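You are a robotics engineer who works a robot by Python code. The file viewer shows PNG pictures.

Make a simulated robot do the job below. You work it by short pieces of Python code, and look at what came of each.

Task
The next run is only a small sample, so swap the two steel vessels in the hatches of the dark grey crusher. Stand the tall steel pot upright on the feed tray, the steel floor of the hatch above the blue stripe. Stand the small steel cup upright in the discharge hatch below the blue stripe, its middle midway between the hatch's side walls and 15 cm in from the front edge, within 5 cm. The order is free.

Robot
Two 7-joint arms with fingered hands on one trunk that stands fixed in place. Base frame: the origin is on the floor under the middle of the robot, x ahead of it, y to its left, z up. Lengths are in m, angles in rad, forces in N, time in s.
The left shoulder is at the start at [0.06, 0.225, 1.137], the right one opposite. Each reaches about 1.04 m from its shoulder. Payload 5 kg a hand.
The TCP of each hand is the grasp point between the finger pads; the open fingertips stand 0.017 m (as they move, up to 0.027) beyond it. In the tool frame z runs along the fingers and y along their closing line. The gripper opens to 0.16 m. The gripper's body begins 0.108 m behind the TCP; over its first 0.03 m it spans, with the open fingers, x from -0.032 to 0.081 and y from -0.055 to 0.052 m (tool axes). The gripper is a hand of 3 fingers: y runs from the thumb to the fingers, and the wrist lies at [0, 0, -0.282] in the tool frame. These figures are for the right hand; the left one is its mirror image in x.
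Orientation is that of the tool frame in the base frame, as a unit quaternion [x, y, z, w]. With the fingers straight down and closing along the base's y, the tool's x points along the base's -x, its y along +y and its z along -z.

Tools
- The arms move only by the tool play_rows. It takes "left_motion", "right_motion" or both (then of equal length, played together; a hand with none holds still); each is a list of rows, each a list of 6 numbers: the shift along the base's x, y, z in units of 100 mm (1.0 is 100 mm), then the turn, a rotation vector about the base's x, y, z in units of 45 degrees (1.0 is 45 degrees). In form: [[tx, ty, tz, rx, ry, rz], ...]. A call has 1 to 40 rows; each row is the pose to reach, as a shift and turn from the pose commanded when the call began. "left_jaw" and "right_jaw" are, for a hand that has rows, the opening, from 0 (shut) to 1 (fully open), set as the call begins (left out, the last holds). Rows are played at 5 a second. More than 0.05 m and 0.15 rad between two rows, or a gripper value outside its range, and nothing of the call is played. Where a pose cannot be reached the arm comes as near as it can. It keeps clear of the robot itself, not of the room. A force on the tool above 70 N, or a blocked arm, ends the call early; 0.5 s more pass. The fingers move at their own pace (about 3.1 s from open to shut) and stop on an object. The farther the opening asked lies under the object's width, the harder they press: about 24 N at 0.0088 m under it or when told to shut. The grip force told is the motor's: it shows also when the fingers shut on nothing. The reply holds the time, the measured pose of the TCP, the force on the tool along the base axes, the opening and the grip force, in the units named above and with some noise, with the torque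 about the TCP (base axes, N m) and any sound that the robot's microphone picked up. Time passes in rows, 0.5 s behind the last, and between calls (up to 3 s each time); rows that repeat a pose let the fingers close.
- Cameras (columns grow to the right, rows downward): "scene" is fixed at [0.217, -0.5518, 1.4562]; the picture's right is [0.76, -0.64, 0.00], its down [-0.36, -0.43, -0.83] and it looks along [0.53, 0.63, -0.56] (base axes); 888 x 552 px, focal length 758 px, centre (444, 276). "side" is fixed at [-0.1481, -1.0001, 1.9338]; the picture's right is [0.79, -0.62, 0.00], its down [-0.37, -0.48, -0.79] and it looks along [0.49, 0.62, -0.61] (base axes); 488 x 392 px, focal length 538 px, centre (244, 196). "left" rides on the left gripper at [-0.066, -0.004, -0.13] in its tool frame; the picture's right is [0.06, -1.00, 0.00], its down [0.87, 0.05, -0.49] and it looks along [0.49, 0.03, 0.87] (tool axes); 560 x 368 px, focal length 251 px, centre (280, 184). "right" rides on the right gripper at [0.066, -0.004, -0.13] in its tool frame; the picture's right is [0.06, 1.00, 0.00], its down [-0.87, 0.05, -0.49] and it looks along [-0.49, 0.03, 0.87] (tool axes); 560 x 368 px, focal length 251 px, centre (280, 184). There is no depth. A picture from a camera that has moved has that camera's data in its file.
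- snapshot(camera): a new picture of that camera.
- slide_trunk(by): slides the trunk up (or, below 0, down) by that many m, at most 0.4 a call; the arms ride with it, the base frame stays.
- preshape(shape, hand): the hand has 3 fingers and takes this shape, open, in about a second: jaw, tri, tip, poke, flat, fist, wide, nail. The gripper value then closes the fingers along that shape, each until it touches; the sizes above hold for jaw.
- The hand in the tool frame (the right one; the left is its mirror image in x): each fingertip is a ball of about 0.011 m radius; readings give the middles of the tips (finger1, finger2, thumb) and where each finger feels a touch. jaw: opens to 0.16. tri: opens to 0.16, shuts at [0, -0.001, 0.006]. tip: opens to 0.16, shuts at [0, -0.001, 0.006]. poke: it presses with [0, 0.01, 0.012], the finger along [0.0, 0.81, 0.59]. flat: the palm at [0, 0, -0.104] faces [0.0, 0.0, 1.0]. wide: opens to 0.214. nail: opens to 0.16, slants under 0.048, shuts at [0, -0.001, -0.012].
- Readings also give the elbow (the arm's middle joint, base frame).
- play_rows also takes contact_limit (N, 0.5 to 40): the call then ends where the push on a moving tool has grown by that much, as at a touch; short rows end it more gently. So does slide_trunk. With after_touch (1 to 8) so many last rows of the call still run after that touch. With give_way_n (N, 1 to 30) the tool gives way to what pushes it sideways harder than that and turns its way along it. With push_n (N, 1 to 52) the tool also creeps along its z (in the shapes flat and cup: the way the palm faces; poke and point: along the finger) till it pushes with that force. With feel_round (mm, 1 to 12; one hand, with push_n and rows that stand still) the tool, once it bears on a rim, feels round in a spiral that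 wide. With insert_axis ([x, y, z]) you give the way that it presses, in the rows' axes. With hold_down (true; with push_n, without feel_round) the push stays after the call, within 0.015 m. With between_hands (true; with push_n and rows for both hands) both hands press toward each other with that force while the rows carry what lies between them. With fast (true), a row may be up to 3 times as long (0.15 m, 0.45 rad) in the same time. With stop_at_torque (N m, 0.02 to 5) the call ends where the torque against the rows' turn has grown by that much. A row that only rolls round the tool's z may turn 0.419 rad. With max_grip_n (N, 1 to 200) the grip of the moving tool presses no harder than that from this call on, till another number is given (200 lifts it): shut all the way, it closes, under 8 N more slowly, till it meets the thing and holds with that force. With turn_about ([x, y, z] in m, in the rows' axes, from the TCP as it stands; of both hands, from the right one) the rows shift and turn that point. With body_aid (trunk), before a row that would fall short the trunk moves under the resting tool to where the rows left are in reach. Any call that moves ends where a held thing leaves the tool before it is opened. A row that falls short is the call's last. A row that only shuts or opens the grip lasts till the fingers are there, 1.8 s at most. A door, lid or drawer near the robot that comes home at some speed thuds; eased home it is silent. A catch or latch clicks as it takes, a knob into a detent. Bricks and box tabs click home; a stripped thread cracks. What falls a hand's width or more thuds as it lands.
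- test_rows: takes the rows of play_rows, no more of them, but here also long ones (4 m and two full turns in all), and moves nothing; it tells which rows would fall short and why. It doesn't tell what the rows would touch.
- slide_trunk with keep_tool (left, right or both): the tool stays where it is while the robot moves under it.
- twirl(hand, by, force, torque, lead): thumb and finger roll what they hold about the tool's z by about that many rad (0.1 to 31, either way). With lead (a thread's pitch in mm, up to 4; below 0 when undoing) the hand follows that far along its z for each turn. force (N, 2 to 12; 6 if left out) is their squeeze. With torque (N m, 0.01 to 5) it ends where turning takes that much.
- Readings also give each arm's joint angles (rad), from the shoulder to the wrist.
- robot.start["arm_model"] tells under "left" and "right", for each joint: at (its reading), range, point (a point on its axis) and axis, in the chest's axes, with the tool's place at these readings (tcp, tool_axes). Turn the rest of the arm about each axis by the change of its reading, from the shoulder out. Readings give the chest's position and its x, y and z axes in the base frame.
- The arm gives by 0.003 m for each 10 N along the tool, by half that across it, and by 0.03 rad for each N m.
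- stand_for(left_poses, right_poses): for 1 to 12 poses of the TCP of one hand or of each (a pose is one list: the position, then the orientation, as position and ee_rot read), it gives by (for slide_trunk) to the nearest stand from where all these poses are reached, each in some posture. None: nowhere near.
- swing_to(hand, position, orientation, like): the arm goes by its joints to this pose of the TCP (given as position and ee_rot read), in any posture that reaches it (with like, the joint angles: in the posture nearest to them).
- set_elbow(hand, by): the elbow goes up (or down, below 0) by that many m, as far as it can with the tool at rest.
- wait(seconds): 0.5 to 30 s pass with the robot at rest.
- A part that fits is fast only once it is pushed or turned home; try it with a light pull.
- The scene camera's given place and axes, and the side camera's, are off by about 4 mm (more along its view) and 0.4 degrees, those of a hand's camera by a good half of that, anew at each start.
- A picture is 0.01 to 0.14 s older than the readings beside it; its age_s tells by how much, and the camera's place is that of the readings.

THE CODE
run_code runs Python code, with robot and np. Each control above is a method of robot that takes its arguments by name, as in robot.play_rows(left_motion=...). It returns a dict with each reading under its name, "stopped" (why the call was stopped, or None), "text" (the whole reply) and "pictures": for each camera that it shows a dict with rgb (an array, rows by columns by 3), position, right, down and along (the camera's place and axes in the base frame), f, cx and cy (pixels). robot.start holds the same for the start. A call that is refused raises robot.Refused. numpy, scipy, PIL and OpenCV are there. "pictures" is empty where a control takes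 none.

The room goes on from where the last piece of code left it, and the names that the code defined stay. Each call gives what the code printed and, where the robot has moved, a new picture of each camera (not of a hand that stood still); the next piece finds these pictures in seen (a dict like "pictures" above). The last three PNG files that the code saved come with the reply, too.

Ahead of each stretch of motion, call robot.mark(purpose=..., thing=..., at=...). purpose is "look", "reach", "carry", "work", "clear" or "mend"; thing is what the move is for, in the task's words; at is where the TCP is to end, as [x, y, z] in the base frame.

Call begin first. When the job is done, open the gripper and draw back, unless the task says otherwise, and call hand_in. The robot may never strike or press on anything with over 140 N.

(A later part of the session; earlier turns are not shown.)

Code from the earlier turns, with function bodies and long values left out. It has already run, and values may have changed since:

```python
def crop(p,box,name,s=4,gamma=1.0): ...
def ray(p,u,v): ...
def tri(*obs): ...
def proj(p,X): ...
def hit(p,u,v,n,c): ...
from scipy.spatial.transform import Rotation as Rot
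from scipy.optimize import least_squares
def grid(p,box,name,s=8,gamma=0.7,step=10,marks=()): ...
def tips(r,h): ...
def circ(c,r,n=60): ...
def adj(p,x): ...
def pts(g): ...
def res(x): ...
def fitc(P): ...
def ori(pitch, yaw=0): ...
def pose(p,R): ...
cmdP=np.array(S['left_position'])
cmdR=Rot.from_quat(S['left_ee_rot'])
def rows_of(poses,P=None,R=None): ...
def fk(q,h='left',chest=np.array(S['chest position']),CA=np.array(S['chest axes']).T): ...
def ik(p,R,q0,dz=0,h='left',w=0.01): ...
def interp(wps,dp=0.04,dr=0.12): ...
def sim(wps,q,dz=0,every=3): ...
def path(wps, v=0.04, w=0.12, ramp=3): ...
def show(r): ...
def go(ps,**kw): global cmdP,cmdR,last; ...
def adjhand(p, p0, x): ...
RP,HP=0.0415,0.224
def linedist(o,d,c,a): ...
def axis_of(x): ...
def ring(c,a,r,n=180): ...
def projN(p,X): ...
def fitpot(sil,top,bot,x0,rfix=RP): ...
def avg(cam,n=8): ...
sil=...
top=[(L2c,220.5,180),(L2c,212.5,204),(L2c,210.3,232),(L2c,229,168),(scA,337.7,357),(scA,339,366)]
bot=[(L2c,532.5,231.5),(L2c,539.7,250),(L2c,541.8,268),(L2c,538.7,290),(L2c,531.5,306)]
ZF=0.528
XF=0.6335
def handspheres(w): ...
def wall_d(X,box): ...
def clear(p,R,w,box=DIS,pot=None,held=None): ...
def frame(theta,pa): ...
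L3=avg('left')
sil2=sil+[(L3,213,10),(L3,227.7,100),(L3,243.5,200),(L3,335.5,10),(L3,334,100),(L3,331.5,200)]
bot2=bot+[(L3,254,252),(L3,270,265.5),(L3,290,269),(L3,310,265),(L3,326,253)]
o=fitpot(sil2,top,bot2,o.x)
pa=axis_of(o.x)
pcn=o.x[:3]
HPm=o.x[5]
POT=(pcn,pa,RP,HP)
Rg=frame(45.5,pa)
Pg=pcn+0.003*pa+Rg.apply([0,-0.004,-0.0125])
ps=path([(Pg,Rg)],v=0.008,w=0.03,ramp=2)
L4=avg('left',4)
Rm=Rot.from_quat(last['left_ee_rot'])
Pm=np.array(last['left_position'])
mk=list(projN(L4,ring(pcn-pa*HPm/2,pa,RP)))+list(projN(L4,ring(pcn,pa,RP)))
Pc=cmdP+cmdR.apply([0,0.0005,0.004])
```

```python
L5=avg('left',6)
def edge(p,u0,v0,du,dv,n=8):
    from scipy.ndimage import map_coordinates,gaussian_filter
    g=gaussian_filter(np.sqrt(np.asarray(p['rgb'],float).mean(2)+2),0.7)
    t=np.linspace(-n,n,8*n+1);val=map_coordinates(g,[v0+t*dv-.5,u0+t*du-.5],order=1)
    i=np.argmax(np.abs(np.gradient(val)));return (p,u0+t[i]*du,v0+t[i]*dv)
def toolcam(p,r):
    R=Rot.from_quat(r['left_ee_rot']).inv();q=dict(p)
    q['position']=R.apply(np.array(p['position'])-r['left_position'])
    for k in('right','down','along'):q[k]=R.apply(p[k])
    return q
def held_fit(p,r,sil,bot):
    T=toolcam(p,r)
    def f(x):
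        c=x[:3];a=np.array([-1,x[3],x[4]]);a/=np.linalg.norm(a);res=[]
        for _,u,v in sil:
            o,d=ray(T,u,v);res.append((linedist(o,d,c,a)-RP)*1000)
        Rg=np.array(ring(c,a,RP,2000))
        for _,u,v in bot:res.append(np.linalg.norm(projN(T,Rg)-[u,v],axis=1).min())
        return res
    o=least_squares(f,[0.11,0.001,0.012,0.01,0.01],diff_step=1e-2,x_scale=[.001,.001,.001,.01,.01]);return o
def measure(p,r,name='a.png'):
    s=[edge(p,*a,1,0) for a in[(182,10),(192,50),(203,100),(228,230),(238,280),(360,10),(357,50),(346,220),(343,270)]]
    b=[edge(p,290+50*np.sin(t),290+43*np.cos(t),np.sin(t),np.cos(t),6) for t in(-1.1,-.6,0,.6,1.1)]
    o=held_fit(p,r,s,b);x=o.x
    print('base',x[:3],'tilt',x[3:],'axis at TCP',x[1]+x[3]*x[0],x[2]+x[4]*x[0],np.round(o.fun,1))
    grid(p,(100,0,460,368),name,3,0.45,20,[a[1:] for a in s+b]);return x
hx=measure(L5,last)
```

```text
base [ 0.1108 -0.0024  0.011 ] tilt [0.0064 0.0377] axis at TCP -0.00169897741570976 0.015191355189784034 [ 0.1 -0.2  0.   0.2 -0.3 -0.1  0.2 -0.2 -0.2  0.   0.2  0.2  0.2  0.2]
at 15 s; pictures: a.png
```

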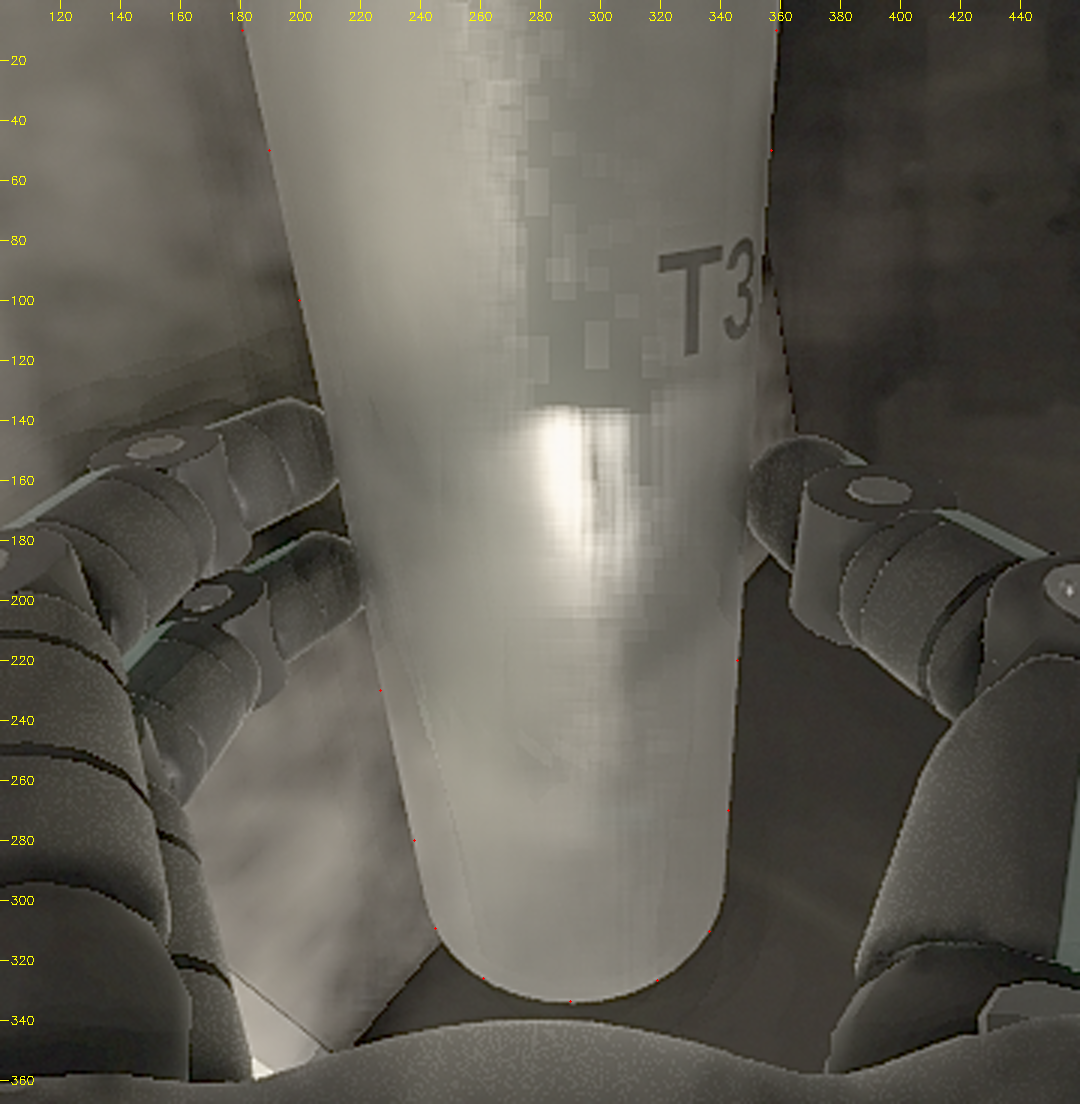

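```python
def heldpts(hx,H=0.224):
    a=np.array([-1,hx[3],hx[4]]);a/=np.linalg.norm(a)
    return np.array(ring(hx[:3],a,RP,36)+ring(hx[:3]+a*H,a,RP+.001,36)+ring(hx[:3]+a*H/2,a,RP,36))
HELD=heldpts(hx)
pa0=np.array([np.cos(np.radians(76)),np.sin(np.radians(76)),0.04]);pa0/=np.linalg.norm(pa0)
ps=path([(cmdP+[-0.012,0.002,0.011],frame(43,pa)),((0.69,0.245,0.612),frame(24,pa0))],v=0.012,w=0.06,ramp=3)
for p,R in ps:print(np.round(p,3),clear(p,R,0.08,held=HELD))
robot.mark(purpose='mend',thing='tall steel pot',at=[0.69,0.245,0.612])
r=go(ps)
L6=avg('left',4);hx2=measure(L6,last)
```

```text
[0.749 0.238 0.589] {'left': 0.038, 'right': 0.105, 'floor': 0.008, 'top': 0.019, 'h_left': 0.026, 'h_right': 0.016, 'h_floor': 0.002, 'h_top': 0.155}
[0.744 0.238 0.594] {'left': 0.037, 'right': 0.107, 'floor': 0.013, 'top': 0.022, 'h_left': 0.025, 'h_right': 0.017, 'h_floor': 0.007, 'h_top': 0.149}
[0.735 0.24  0.6  ] {'left': 0.034, 'right': 0.11, 'floor': 0.017, 'top': 0.032, 'h_left': 0.024, 'h_right': 0.018, 'h_floor': 0.013, 'h_top': 0.143}
[0.726 0.241 0.604] {'left': 0.031, 'right': 0.113, 'floor': 0.02, 'top': 0.037, 'h_left': 0.023, 'h_right': 0.019, 'h_floor': 0.018, 'h_top': 0.139}
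[0.717 0.242 0.607] {'left': 0.028, 'right': 0.116, 'floor': 0.022, 'top': 0.039, 'h_left': 0.022, 'h_right': 0.02, 'h_floor': 0.023, 'h_top': 0.136}
[0.709 0.243 0.609] {'left': 0.028, 'right': 0.12, 'floor': 0.023, 'top': 0.046, 'h_left': 0.021, 'h_right': 0.021, 'h_floor': 0.027, 'h_top': 0.134}
[0.702 0.244 0.611] {'left': 0.03, 'right': 0.122, 'floor': 0.024, 'top': 0.055, 'h_left': 0.021, 'h_right': 0.022, 'h_floor': 0.031, 'h_top': 0.133}
[0.696 0.245 0.612] {'left': 0.034, 'right': 0.123, 'floor': 0.024, 'top': 0.065, 'h_left': 0.02, 'h_right': 0.022, 'h_floor': 0.033, 'h_top': 0.133}
[0.692 0.245 0.612] {'left': 0.037, 'right': 0.124, 'floor': 0.024, 'top': 0.072, 'h_left': 0.02, 'h_right': 0.023, 'h_floor': 0.035, 'h_top': 0.133}
[0.69  0.245 0.612] {'left': 0.038, 'right': 0.124, 'floor': 0.023, 'top': 0.075, 'h_left': 0.02, 'h_right': 0.023, 'h_floor': 0.036, 'h_top': 0.133}
clock: 18.1
left_position: [0.689, 0.2465, 0.6124]
left_ee_rot: [-0.511, 0.667, -0.416, 0.349]
left_ft_force: [-0.2, 0.5, -7.5]
left_ft_torque: [0.11, 0.1, 0.03]
left_opening: 0.0732
left_finger_force: 24.0
left_shape: jaw
left_fingertips: [[-0.0149, 0.0484, 0.0057], [0.0146, 0.0478, 0.0062], [0.0002, -0.0483, 0.0045]]
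left_touch: [[-0.0147, 0.0399, 0.0078], [0.0147, 0.0405, 0.0079], [-0.0003, -0.0405, 0.0071]]
left_joint angles: [0.846, 1.557, 0.365, 1.677, -0.38, -1.058, 2.611]
left_elbow: [0.3381, 0.4881, 1.0077]
right_position: [0.495, -0.1951, 1.1981]
right_ee_rot: [0.001, 1.0, -0.001, -0.003]
right_ft_force: [0.4, -0.3, 0.4]
right_ft_torque: [0.04, 0.03, 0.01]
right_opening: 0.16
right_finger_force: 0.2
right_shape: jaw
right_fingertips: [[0.0152, 0.0902, 0.0063], [-0.0151, 0.0908, 0.0054], [-0.0001, -0.0931, 0.005]]
right_joint angles: [-0.131, 0.183, 0.213, 1.728, -0.867, 1.642, -1.62]
right_elbow: [0.1713, -0.338, 1.5098]
left joints allow a turn about the tool's z of: [6.283, -1.745]
trunk travel left (down, up): [-0.525, 0.065]
chest position: [0.0011, 0.0017, 1.1425]
chest axes: [[1.0, 0.0, -0.0019], [0.0, 1.0, -0.0018], [0.0019, 0.0018, 1.0]]
base [0.1225 0.0007 0.0212] tilt [ 0.0044 -0.0115] axis at TCP 0.0011979462932407768 0.01977528764785434 [-0.2 -0.1 -0.   0.3  0.9 -0.1 -0.1 -0.3  0.4  0.8  1.   1.3  0.4  0.8]
at 18 s; pictures: scene, left, side, a.png
```

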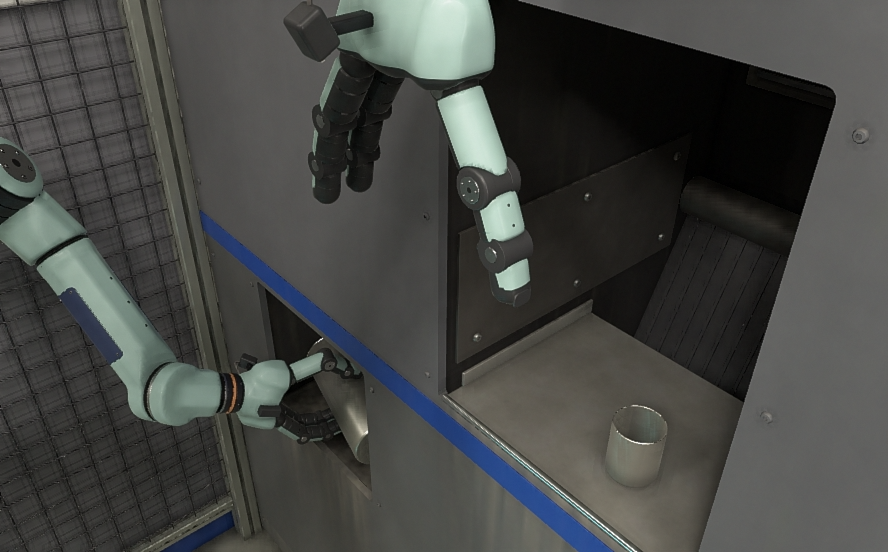

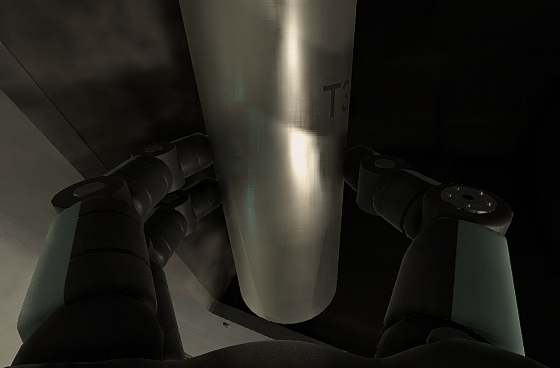

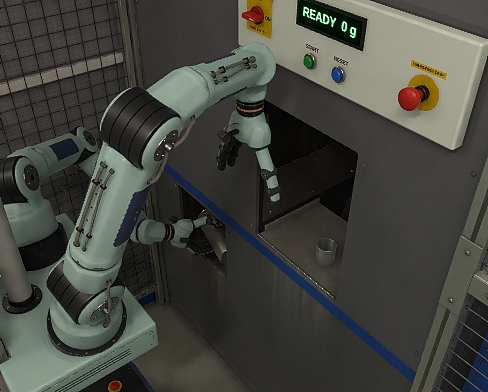

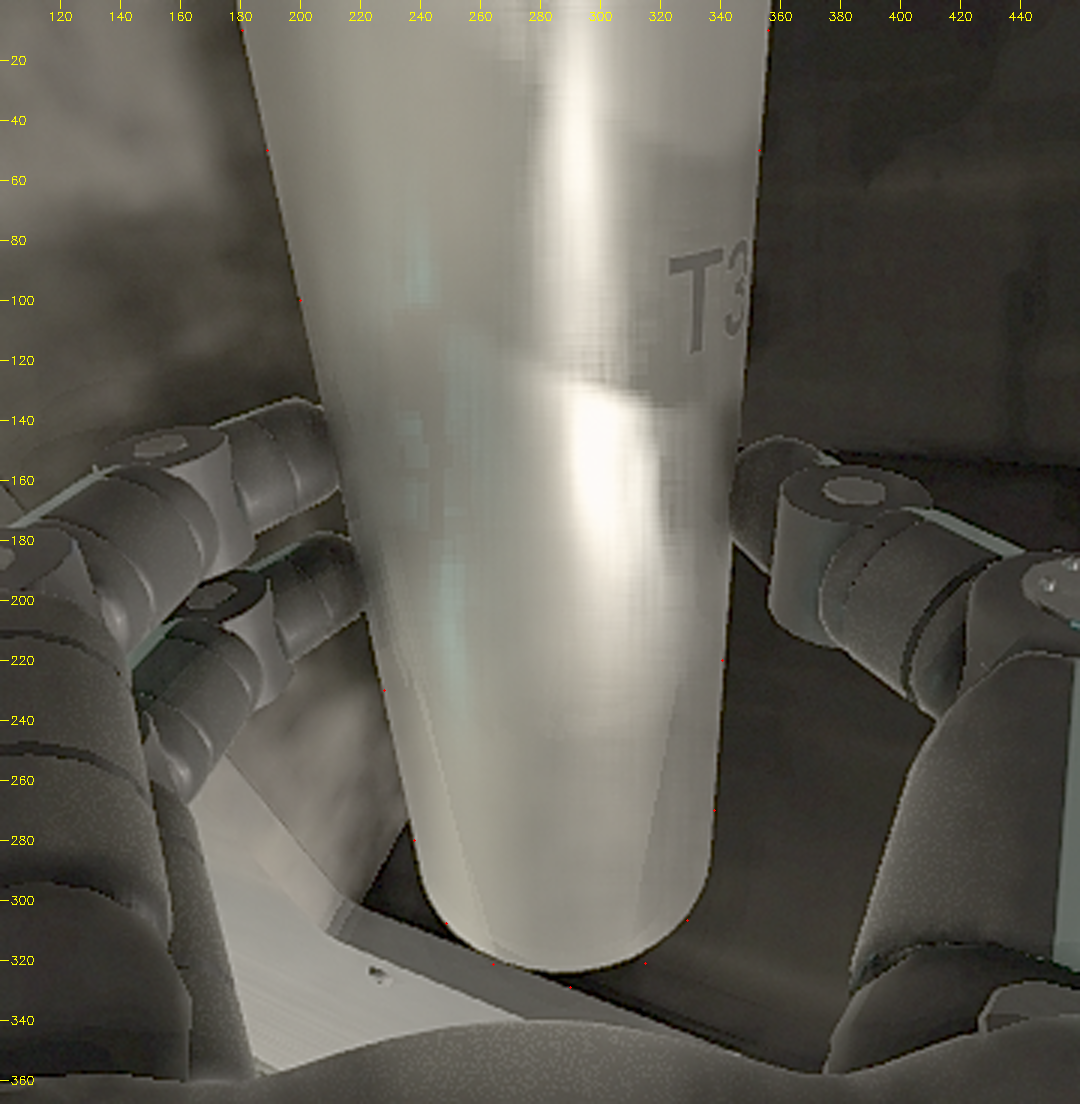

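```python
def measure(p,r,name=None,vb=323):
    s=[edge(p,*a,1,0,6) for a in[(182,10),(190,50),(200,100),(228,230),(236,270),(356,10),(353,50),(341,220),(338,270)]]
    b=[edge(p,288+48*np.sin(t),vb-43+43*np.cos(t),np.sin(t),np.cos(t),4) for t in(-1.0,-.6,0,.6,1.0)]
    o=held_fit(p,r,s,b);x=o.x
    print('base',x[:3],'tilt',x[3:],'axis at TCP %.4f %.4f'%(x[1]+x[3]*x[0],x[2]+x[4]*x[0]),np.round(o.fun,1))
    if name:grid(p,(100,0,460,368),name,3,0.45,20,[a[1:] for a in s+b])
    return x
measure(L6,last)
r=robot.wait(seconds=2);last=r
print({k:r[k] for k in r if k.startswith('left') or k=='clock'})
L7=avg('left',4);hx=measure(L7,r,'a.png')
```

```text
base [0.1136 0.0011 0.0185] tilt [0.0019 0.0059] axis at TCP 0.0013 0.0192 [ 0.1  0.1 -0.  -0.4 -0.1  0.1 -0.  -0.4  0.2  0.3  0.2  0.1  0.2  0.1]
{'clock': 20.1, 'left_position': [0.6888, 0.2464, 0.6123], 'left_ee_rot': [-0.51, 0.668, -0.416, 0.347], 'left_ft_force': [0.0, -0.4, -8.4], 'left_mean force': [0.04, 0.02, -8.52], 'left_ft_torque': [0.11, 0.15, -0.02], 'left_opening': 0.0732, 'left_finger_force': 23.4, 'left_shape': 'jaw', 'left_fingertips': [[-0.0149, 0.0484, 0.0057], [0.0146, 0.0478, 0.0062], [0.0002, -0.0483, 0.0045]], 'left_touch': [[-0.0147, 0.0406, 0.0086], [0.0151, 0.0408, 0.0079], [-0.0003, -0.0397, 0.0071]], 'left_joint angles': [0.846, 1.557, 0.365, 1.677, -0.38, -1.058, 2.613], 'left_elbow': [0.3381, 0.4881, 1.0077]}
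base [0.1134 0.0009 0.0186] tilt [0.0038 0.0058] axis at TCP 0.0013 0.0192 [-0.  -0.   0.  -0.  -0.   0.1 -0.  -0.3  0.3  0.1  0.   0.1  0.1  0.1]
at 20 s; pictures: scene, side, a.png
```

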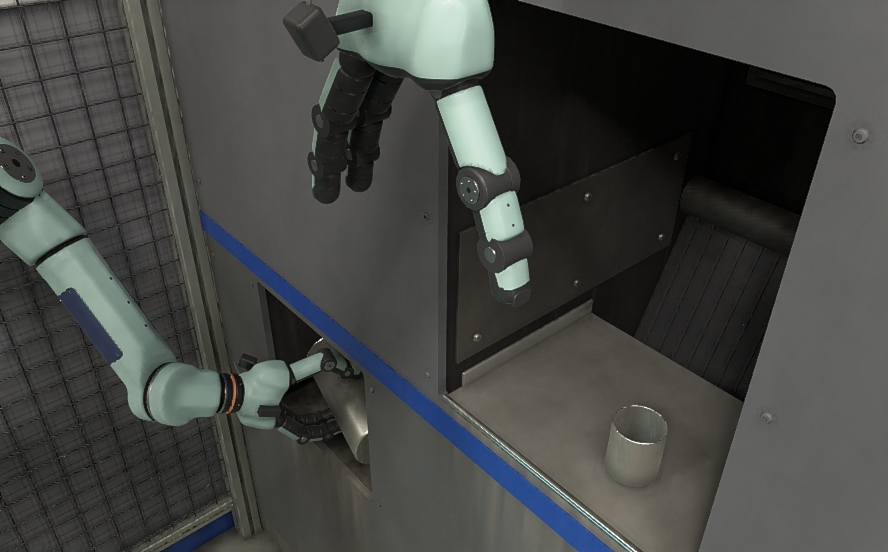

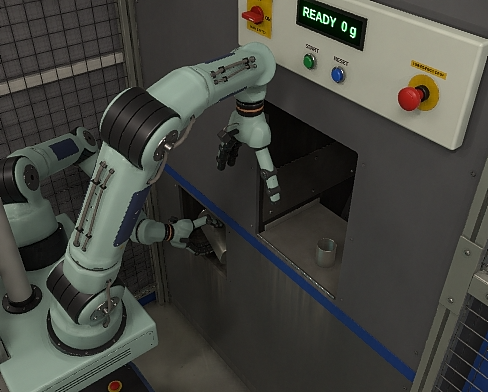

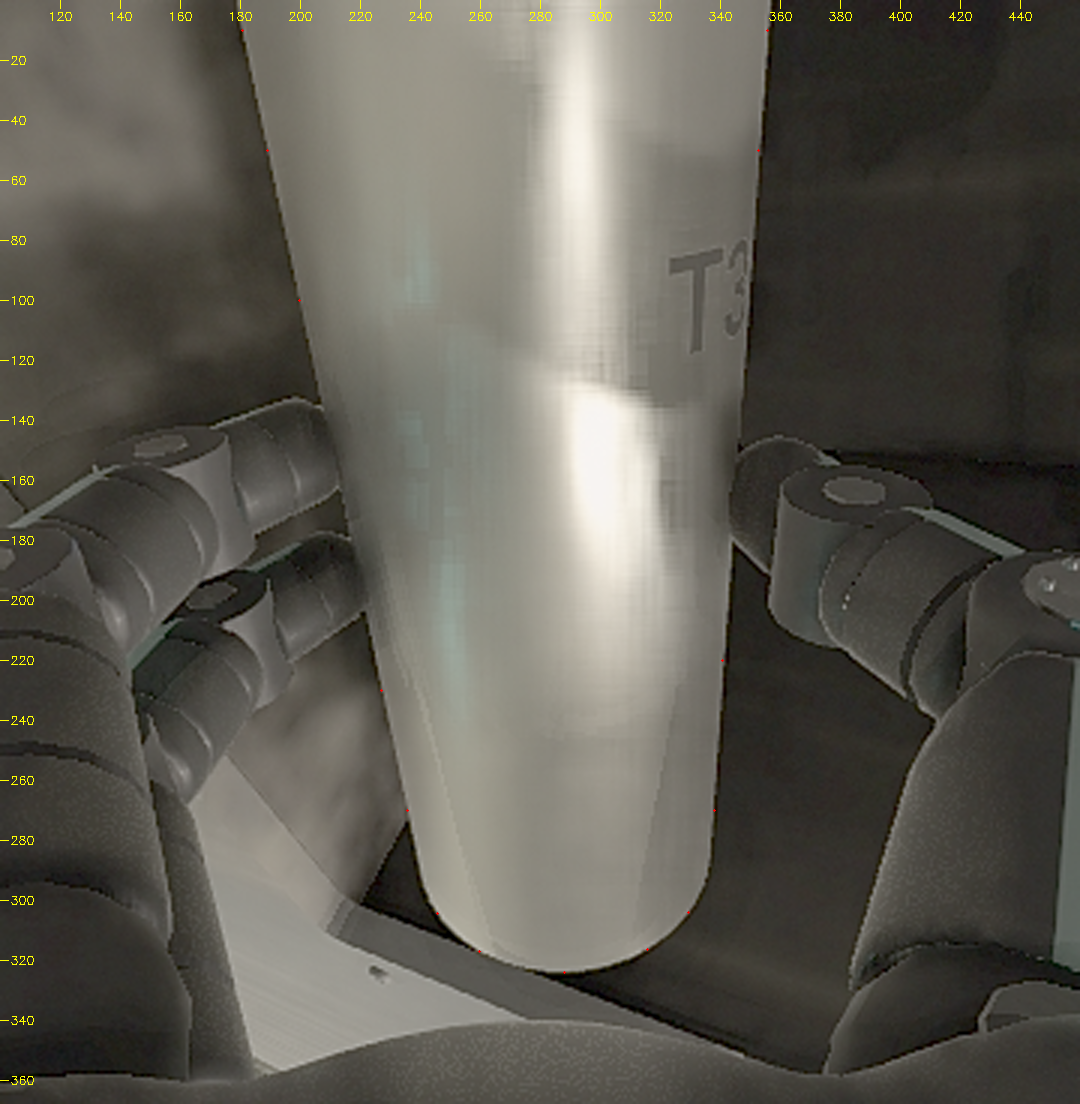

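```python
HELD=heldpts(hx)
cT=np.array([hx[0]-0.111,0.0013,0.0192])   # pot's middle in the tool frame
ya=np.array([0.03,1,0]);ya/=np.linalg.norm(ya)
def bypot(c,R): return (np.array(c)-R.apply(cT),R)
print('now',cmdP+cmdR.apply(cT))
w1=bypot((0.678,0.242,0.592),frame(42,(ya+pa0)/np.linalg.norm(ya+pa0)))
w2=bypot((0.661,0.242,0.576),frame(60,ya))
ps=path([w1,w2],v=0.012,w=0.08,ramp=3)
R2=w2[1];deep=(np.array([0.661,0.242,0.568])-R2.apply([cT[0],0,-0.003]),R2)
q=np.array(last['left_joint angles'])
for p,R in ps:
    q,e,P=ik(p,R,q);print(np.round(p,3),clear(p,R,0.075,held=HELD),np.round(q,2))
print(clear(*deep,0.09),clear(*deep,0.08))
print(robot.test_rows(left_motion=rows_of(ps+[deep]))['text'])
```

```text
now [0.706  0.2389 0.6029]
[0.688 0.245 0.612] {'left': 0.04, 'right': 0.124, 'floor': 0.026, 'top': 0.073, 'h_left': 0.023, 'h_right': 0.02, 'h_floor': 0.029, 'h_top': 0.137} [ 0.84  1.54  0.36  1.69 -0.36 -1.04  2.6 ]
[0.683 0.245 0.611] {'left': 0.044, 'right': 0.124, 'floor': 0.026, 'top': 0.07, 'h_left': 0.023, 'h_right': 0.021, 'h_floor': 0.028, 'h_top': 0.138} [ 0.82  1.51  0.36  1.72 -0.27 -1.04  2.57]
[0.677 0.246 0.61 ] {'left': 0.048, 'right': 0.124, 'floor': 0.026, 'top': 0.065, 'h_left': 0.022, 'h_right': 0.023, 'h_floor': 0.026, 'h_top': 0.141} [ 0.79  1.48  0.35  1.76 -0.15 -1.03  2.53]
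[0.672 0.246 0.608] {'left': 0.052, 'right': 0.124, 'floor': 0.026, 'top': 0.061, 'h_left': 0.022, 'h_right': 0.024, 'h_floor': 0.024, 'h_top': 0.144} [ 0.75  1.45  0.34  1.79 -0.03 -1.01  2.5 ]
[0.667 0.246 0.607] {'left': 0.054, 'right': 0.121, 'floor': 0.026, 'top': 0.056, 'h_left': 0.022, 'h_right': 0.025, 'h_floor': 0.022, 'h_top': 0.147} [ 0.71  1.42  0.33  1.81  0.08 -0.99  2.47]
[0.663 0.246 0.605] {'left': 0.056, 'right': 0.119, 'floor': 0.027, 'top': 0.05, 'h_left': 0.022, 'h_right': 0.026, 'h_floor': 0.02, 'h_top': 0.151} [ 0.66  1.39  0.32  1.82  0.18 -0.95  2.45]
[0.66  0.246 0.603] {'left': 0.056, 'right': 0.116, 'floor': 0.027, 'top': 0.044, 'h_left': 0.023, 'h_right': 0.027, 'h_floor': 0.017, 'h_top': 0.155} [ 0.61  1.36  0.3   1.82  0.29 -0.9   2.43]
[0.657 0.246 0.6  ] {'left': 0.056, 'right': 0.113, 'floor': 0.028, 'top': 0.038, 'h_left': 0.024, 'h_right': 0.027, 'h_floor': 0.013, 'h_top': 0.159} [ 0.56  1.34  0.27  1.81  0.39 -0.83  2.4 ]
[0.654 0.245 0.597] {'left': 0.056, 'right': 0.111, 'floor': 0.029, 'top': 0.033, 'h_left': 0.025, 'h_right': 0.028, 'h_floor': 0.009, 'h_top': 0.163} [ 0.5   1.32  0.24  1.79  0.49 -0.76  2.36]
[0.653 0.245 0.594] {'left': 0.055, 'right': 0.11, 'floor': 0.029, 'top': 0.03, 'h_left': 0.026, 'h_right': 0.029, 'h_floor': 0.006, 'h_top': 0.166} [ 0.46  1.31  0.21  1.77  0.56 -0.7   2.33]
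[0.653 0.245 0.593] {'left': 0.054, 'right': 0.109, 'floor': 0.03, 'top': 0.029, 'h_left': 0.026, 'h_right': 0.029, 'h_floor': 0.005, 'h_top': 0.167} [ 0.43  1.3   0.19  1.76  0.6  -0.67  2.32]
{'left': 0.05, 'right': 0.109, 'floor': 0.005, 'top': 0.047} {'left': 0.05, 'right': 0.109, 'floor': 0.002, 'top': 0.047}
every row is in reach
left fingertips at the last pose, as now bent (base frame): [[0.623, 0.259, 0.535], [0.623, 0.229, 0.534], [0.705, 0.242, 0.584]]
at 20 s; pictures: scene, side
```

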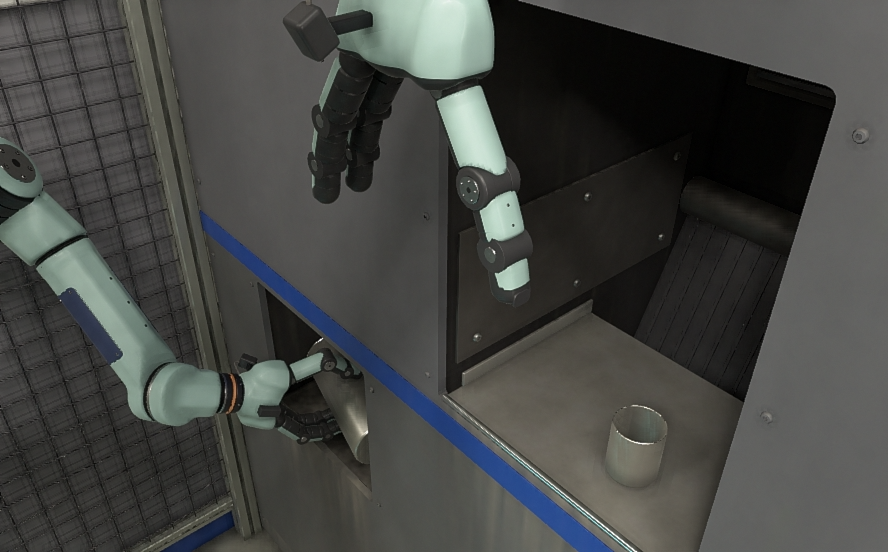

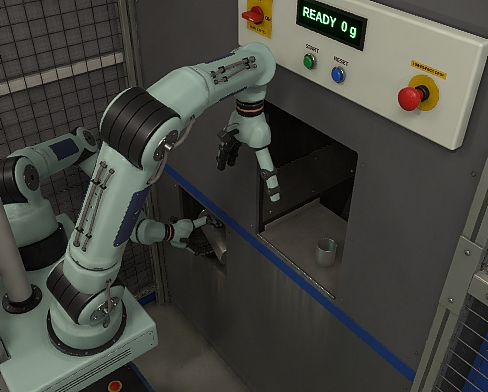

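```python
ya=np.array([0.012,1,0]);ya/=np.linalg.norm(ya)
w2=bypot((0.660,0.242,0.576),frame(61,ya))
w3=bypot((0.660,0.242,0.563),w2[1])
robot.mark(purpose='mend',thing='tall steel pot',at=[float(x) for x in w3[0]])
r=go(path([w1,w2],v=0.012,w=0.08,ramp=3))
if r and not r['stopped']:
    r=go(interp([(cmdP,cmdR),w3],0.002),contact_limit=5)
```

```text
clock: 22.7
left_position: [0.6498, 0.2426, 0.5926]
left_ee_rot: [-0.679, 0.69, -0.179, 0.177]
left_ft_force: [0.5, -0.7, -7.2]
left_ft_torque: [-0.01, 0.09, 0.01]
left_opening: 0.0715
left_finger_force: 24.3
left_shape: jaw
left_fingertips: [[-0.015, 0.0475, 0.0068], [0.0149, 0.0458, 0.0061], [0.0002, -0.0483, 0.0045]]
left_touch: [[-0.0149, 0.0394, 0.0085], [0.0151, 0.0387, 0.0076], [-0.0001, -0.0387, 0.0075]]
left_joint angles: [0.435, 1.306, 0.213, 1.763, 0.661, -0.691, 2.278]
left_elbow: [0.4253, 0.3992, 1.1429]
right_position: [0.4947, -0.1947, 1.1982]
right_ee_rot: [0.001, 1.0, -0.001, -0.002]
right_ft_force: [-0.1, -0.2, -0.8]
right_ft_torque: [-0.01, 0.01, -0.01]
right_opening: 0.16
right_finger_force: 0.0
right_shape: jaw
right_fingertips: [[0.0152, 0.0902, 0.0063], [-0.0151, 0.0908, 0.0054], [-0.0001, -0.0931, 0.005]]
right_joint angles: [-0.134, 0.182, 0.215, 1.717, -0.873, 1.658, -1.628]
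right_elbow: [0.1655, -0.3351, 1.5074]
left joints allow a turn about the tool's z of: [6.283, -1.745]
trunk travel left (down, up): [-0.525, 0.065]
chest position: [0.0019, 0.0028, 1.1384]
chest axes: [[1.0, 0.0, -0.0017], [0.0, 1.0, -0.0021], [0.0017, 0.0021, 1.0]]
clock: 24.3
left_position: [0.6492, 0.2432, 0.5882]
left_ee_rot: [-0.68, 0.689, -0.177, 0.176]
left_ft_force: [-0.5, 0.2, -5.5]
left_ft_torque: [-0.07, 0.08, 0.01]
left_opening: 0.0714
left_finger_force: 24.0
left_shape: jaw
left_fingertips: [[-0.0151, 0.0462, 0.0059], [0.0149, 0.0458, 0.0061], [0.0002, -0.0483, 0.0045]]
left_touch: [[-0.0148, 0.0391, 0.0079], [0.0146, 0.0394, 0.0081], [-0.0002, -0.0388, 0.0071]]
left_joint angles: [0.44, 1.318, 0.213, 1.752, 0.654, -0.689, 2.276]
left_elbow: [0.4252, 0.3974, 1.1358]
right_position: [0.4947, -0.1949, 1.1982]
right_ee_rot: [0.001, 1.0, -0.001, -0.002]
right_ft_force: [-0.4, -1.3, 0.9]
right_ft_torque: [0.0, 0.03, 0.0]
right_opening: 0.16
right_finger_force: 0.1
right_shape: jaw
right_fingertips: [[0.0152, 0.0902, 0.0063], [-0.0151, 0.0908, 0.0054], [-0.0001, -0.0931, 0.005]]
right_joint angles: [-0.134, 0.182, 0.215, 1.717, -0.873, 1.658, -1.628]
right_elbow: [0.1655, -0.3351, 1.5074]
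left joints allow a turn about the tool's z of: [6.283, -1.745]
trunk travel left (down, up): [-0.521, 0.069]
chest position: [0.0018, 0.0027, 1.1383]
chest axes: [[1.0, 0.0, -0.0016], [0.0, 1.0, -0.0019], [0.0016, 0.0019, 1.0]]
stopped in row 5 (left hand): the force on the tool changed by as much as was asked; the commanded pose now lies on the row's line, as far along as the tool got
at 24 s; pictures: scene, left, side
```

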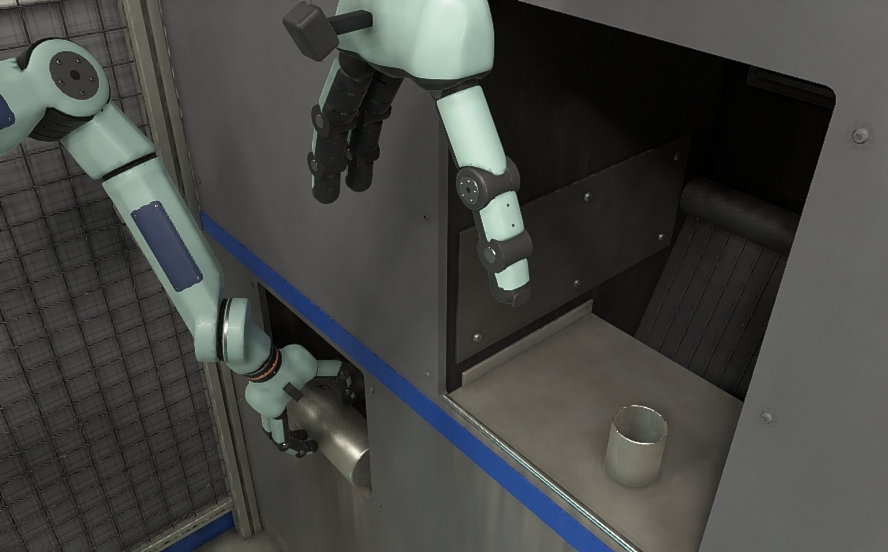

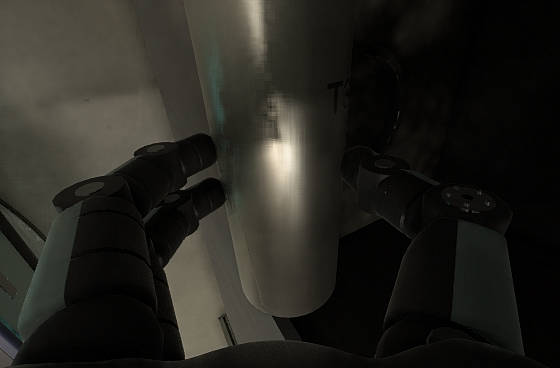

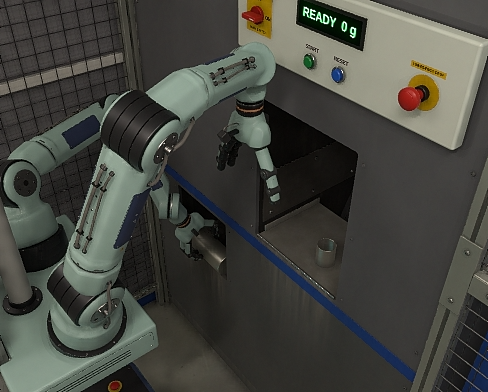

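```python
L8=avg('left',6);hx=measure(L8,last,None,318)
Rm=Rot.from_quat(last['left_ee_rot']);Pm=np.array(last['left_position'])
a_t=np.array([-1,hx[3],hx[4]]);a_t/=np.linalg.norm(a_t)
pb=Pm+Rm.apply(hx[:3]);pa=Rm.apply(a_t);print('base',pb,'mouth',pb+pa*0.222,tips(last,'left'))
mk=[proj(L8,(XF,y,ZF)) for y in np.arange(0.1,0.38,0.01)]+list(projN(L8,ring(pb,pa,RP,60)))
grid(L8,(100,0,460,368),'a.png',3,0.45,20,mk)
```

```text
base [0.1156 0.0001 0.0273] tilt [-0.0011 -0.0039] axis at TCP -0.0001 0.0269 [-0.   0.1 -0.3  0.3  0.5  0.3  0.2 -1.8  0.9  0.2  0.4  0.2  0.1  0.5]
base [0.6609 0.1275 0.564 ] mouth [0.6635 0.3495 0.5653] [[0.6118 0.2588 0.5607]
 [0.6119 0.2288 0.5607]
 [0.6936 0.2424 0.6076]]
at 24 s; pictures: a.png
```

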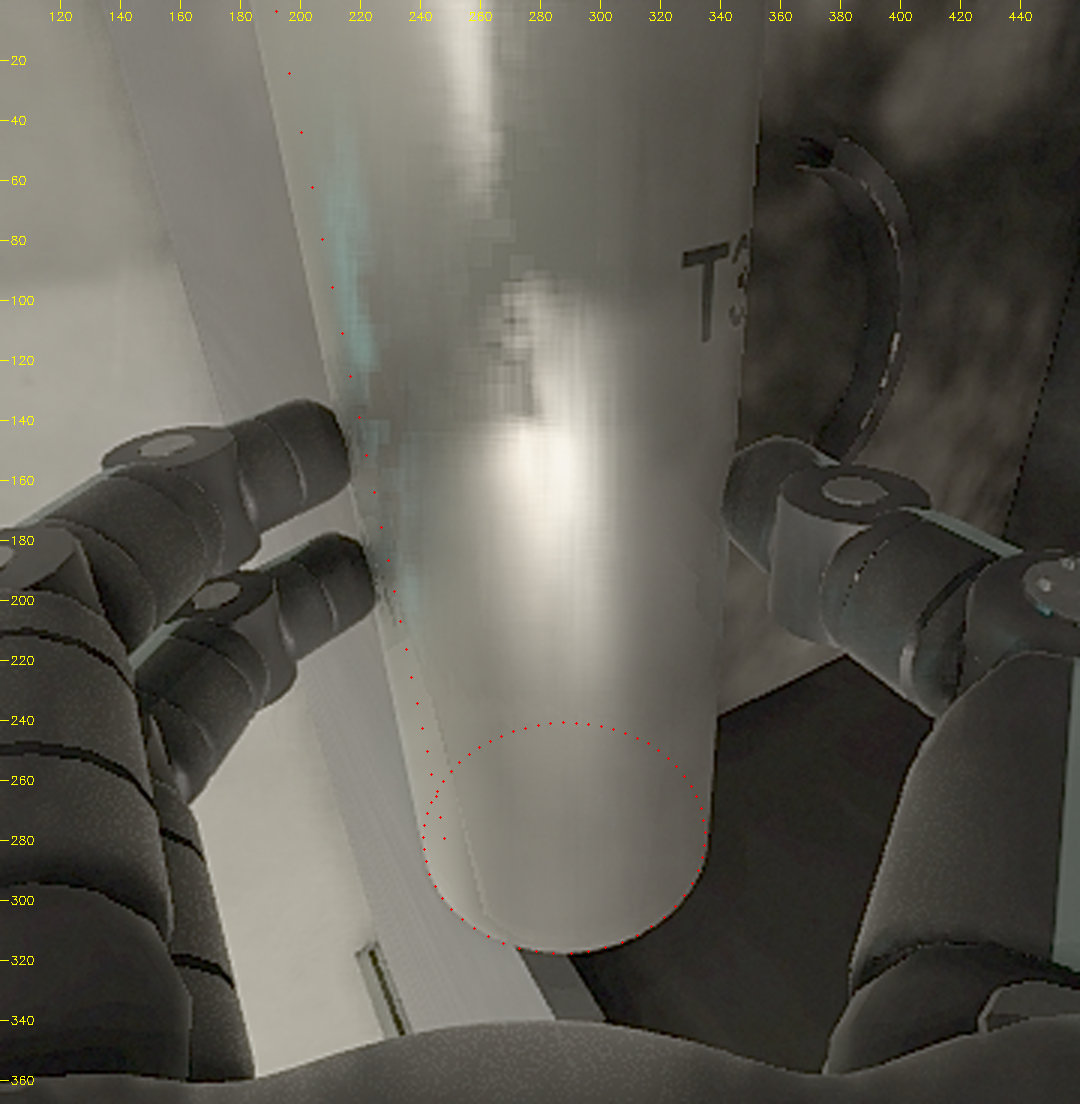

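```python
cmdP=Pm.copy();cmdR=w2[1]
Pd=np.array([0.662,0.2432,0.566])
print(clear(Pd,cmdR,0.092),clear(Pd,cmdR,0.079))
ps=[(cmdP+[0,0,-0.0005],cmdR),(cmdP+[0.0003,0,-0.001],cmdR)]+[(cmdP+(Pd-cmdP)*t,cmdR) for t in(0.15,0.4,0.65,0.87,1.0)]
robot.mark(purpose='mend',thing='tall steel pot',at=[float(x) for x in Pd])
r=go(ps,left_jaw=0.575)
```

```text
{'left': 0.052, 'right': 0.107, 'floor': 0.008, 'top': 0.043} {'left': 0.052, 'right': 0.107, 'floor': 0.004, 'top': 0.043}
clock: 27.1
left_position: [0.6625, 0.2432, 0.5659]
left_ee_rot: [-0.68, 0.69, -0.174, 0.175]
left_ft_force: [0.6, 1.3, 0.5]
left_ft_torque: [0.02, 0.02, 0.01]
left_opening: 0.0918
left_finger_force: 0.0
left_shape: jaw
left_fingertips: [[-0.0147, 0.0564, 0.0059], [0.0149, 0.0558, 0.0061], [-0.0001, -0.058, 0.005]]
left_joint angles: [0.424, 1.372, 0.195, 1.66, 0.665, -0.648, 2.243]
left_elbow: [0.4288, 0.3858, 1.1182]
right_position: [0.4948, -0.1965, 1.1982]
right_ee_rot: [0.001, 1.0, -0.001, -0.002]
right_ft_force: [0.5, -0.3, 0.1]
right_ft_torque: [0.01, -0.01, -0.02]
right_opening: 0.16
right_finger_force: 0.2
right_shape: jaw
right_fingertips: [[0.0152, 0.0902, 0.0063], [-0.0151, 0.0908, 0.0054], [-0.0001, -0.0931, 0.005]]
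right_joint angles: [-0.134, 0.182, 0.215, 1.717, -0.873, 1.658, -1.628]
right_elbow: [0.1655, -0.3351, 1.5074]
left joints allow a turn about the tool's z of: [6.283, -1.745]
trunk travel left (down, up): [-0.521, 0.069]
chest position: [0.0015, 0.0026, 1.1384]
chest axes: [[1.0, 0.0, -0.0014], [0.0, 1.0, -0.0018], [0.0014, 0.0018, 1.0]]
at 27 s; pictures: scene, left, side
```

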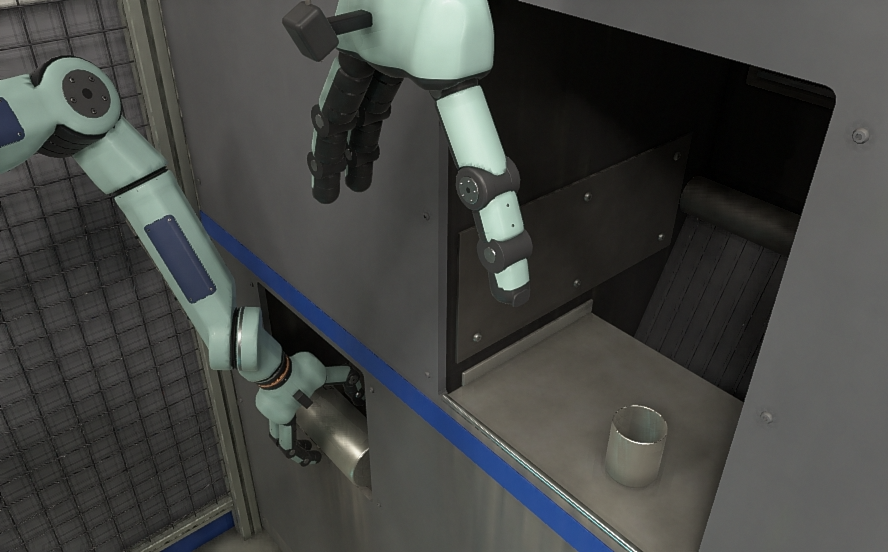

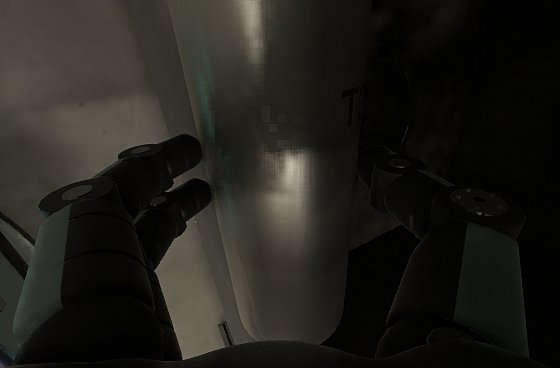

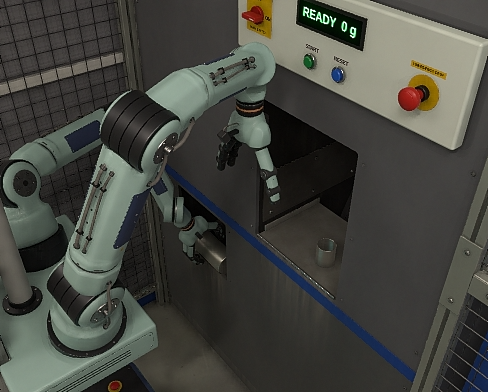

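```python
L9=avg('left',6)
def measure2(p,r,name=None,guess=None):
    T=toolcam(p,r);g=guess or [(167,10),(176,50),(188,100),(220,230),(232,280),(371,10),(368,40),(352,230),(346,280)]
    s=[edge(p,*a,1,0,6) for a in g]
    b=[edge(p,*a,5) for a in[(246,330,-.7,.7),(334,332,.7,.7)]]
    o=held_fit(p,r,s,b);x=o.x
    print('base',x[:3],'tilt',x[3:],'axis at TCP %.4f %.4f'%(x[1]+x[3]*x[0],x[2]+x[4]*x[0]),np.round(o.fun,1))
    if name:grid(p,(100,0,460,368),name,3,0.45,20,[a[1:] for a in s+b])
    return x
hx=measure2(L9,last,'a.png')
```

```text
base [ 0.1132 -0.0012  0.0001] tilt [-0.003  -0.0013] axis at TCP -0.0016 -0.0001 [ 0.   0.  -0.1 -0.2  0.3 -0.9  1.  -0.2 -0.1  0.1  0.1]
at 27 s; pictures: a.png
```

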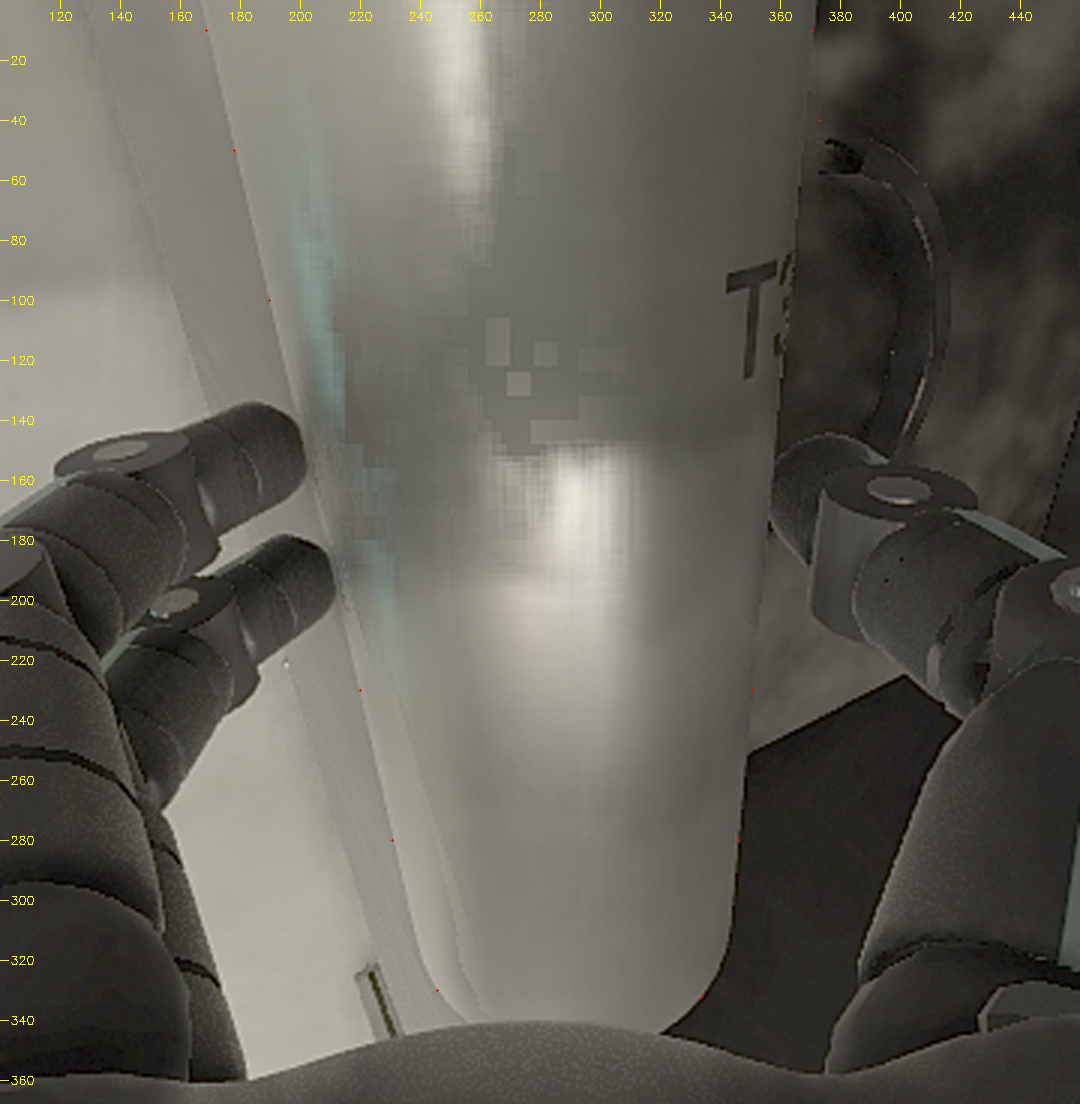

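```python
Pc=cmdP+cmdR.apply([0,-0.0005,0.002])
robot.mark(purpose='mend',thing='tall steel pot',at=[float(x) for x in Pc])
r=go([(Pc,cmdR)]*4,left_jaw=0.0)
L10=avg('left',6);hx=measure2(L10,last,'a.png')
```

```text
clock: 28.4
left_position: [0.6644, 0.242, 0.5644]
left_ee_rot: [-0.68, 0.69, -0.175, 0.176]
left_ft_force: [1.1, -0.9, 0.1]
left_mean force: [-0.03, 0.01, 0.27]
left_ft_torque: [-0.01, -0.01, -0.01]
left_opening: 0.0753
left_finger_force: 24.1
left_shape: jaw
left_fingertips: [[-0.0154, 0.0483, 0.0058], [0.0151, 0.0483, 0.0062], [0.0001, -0.0499, 0.0046]]
left_touch: [[-0.0151, 0.041, 0.0048], [0.0151, 0.0412, 0.0047], [0.0003, -0.042, -0.0004]]
left_joint angles: [0.422, 1.377, 0.194, 1.651, 0.665, -0.642, 2.239]
left_elbow: [0.4315, 0.3861, 1.1132]
right_position: [0.4949, -0.1965, 1.1982]
right_ee_rot: [0.001, 1.0, -0.001, -0.002]
right_ft_force: [0.4, -0.1, 0.0]
right_mean force: [0.07, 0.11, 0.02]
right_ft_torque: [0.01, 0.0, 0.0]
right_opening: 0.16
right_finger_force: 0.0
right_shape: jaw
right_fingertips: [[0.0152, 0.0902, 0.0063], [-0.0151, 0.0908, 0.0054], [-0.0001, -0.0931, 0.005]]
right_joint angles: [-0.134, 0.182, 0.215, 1.717, -0.873, 1.658, -1.628]
right_elbow: [0.1655, -0.3351, 1.5074]
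left joints allow a turn about the tool's z of: [6.283, -1.745]
trunk travel left (down, up): [-0.521, 0.069]
chest position: [0.0016, 0.0026, 1.1384]
chest axes: [[1.0, -0.0001, -0.0014], [0.0001, 1.0, -0.0018], [0.0014, 0.0018, 1.0]]
base [ 0.1132  0.0001 -0.001 ] tilt [-0.0021  0.0043] axis at TCP -0.0001 -0.0005 [-0.1 -0.1  0.1  0.2  0.2  0.3  0.1 -1.2  0.5  0.3  0.2]
at 28 s; pictures: scene, left, side, a.png
```

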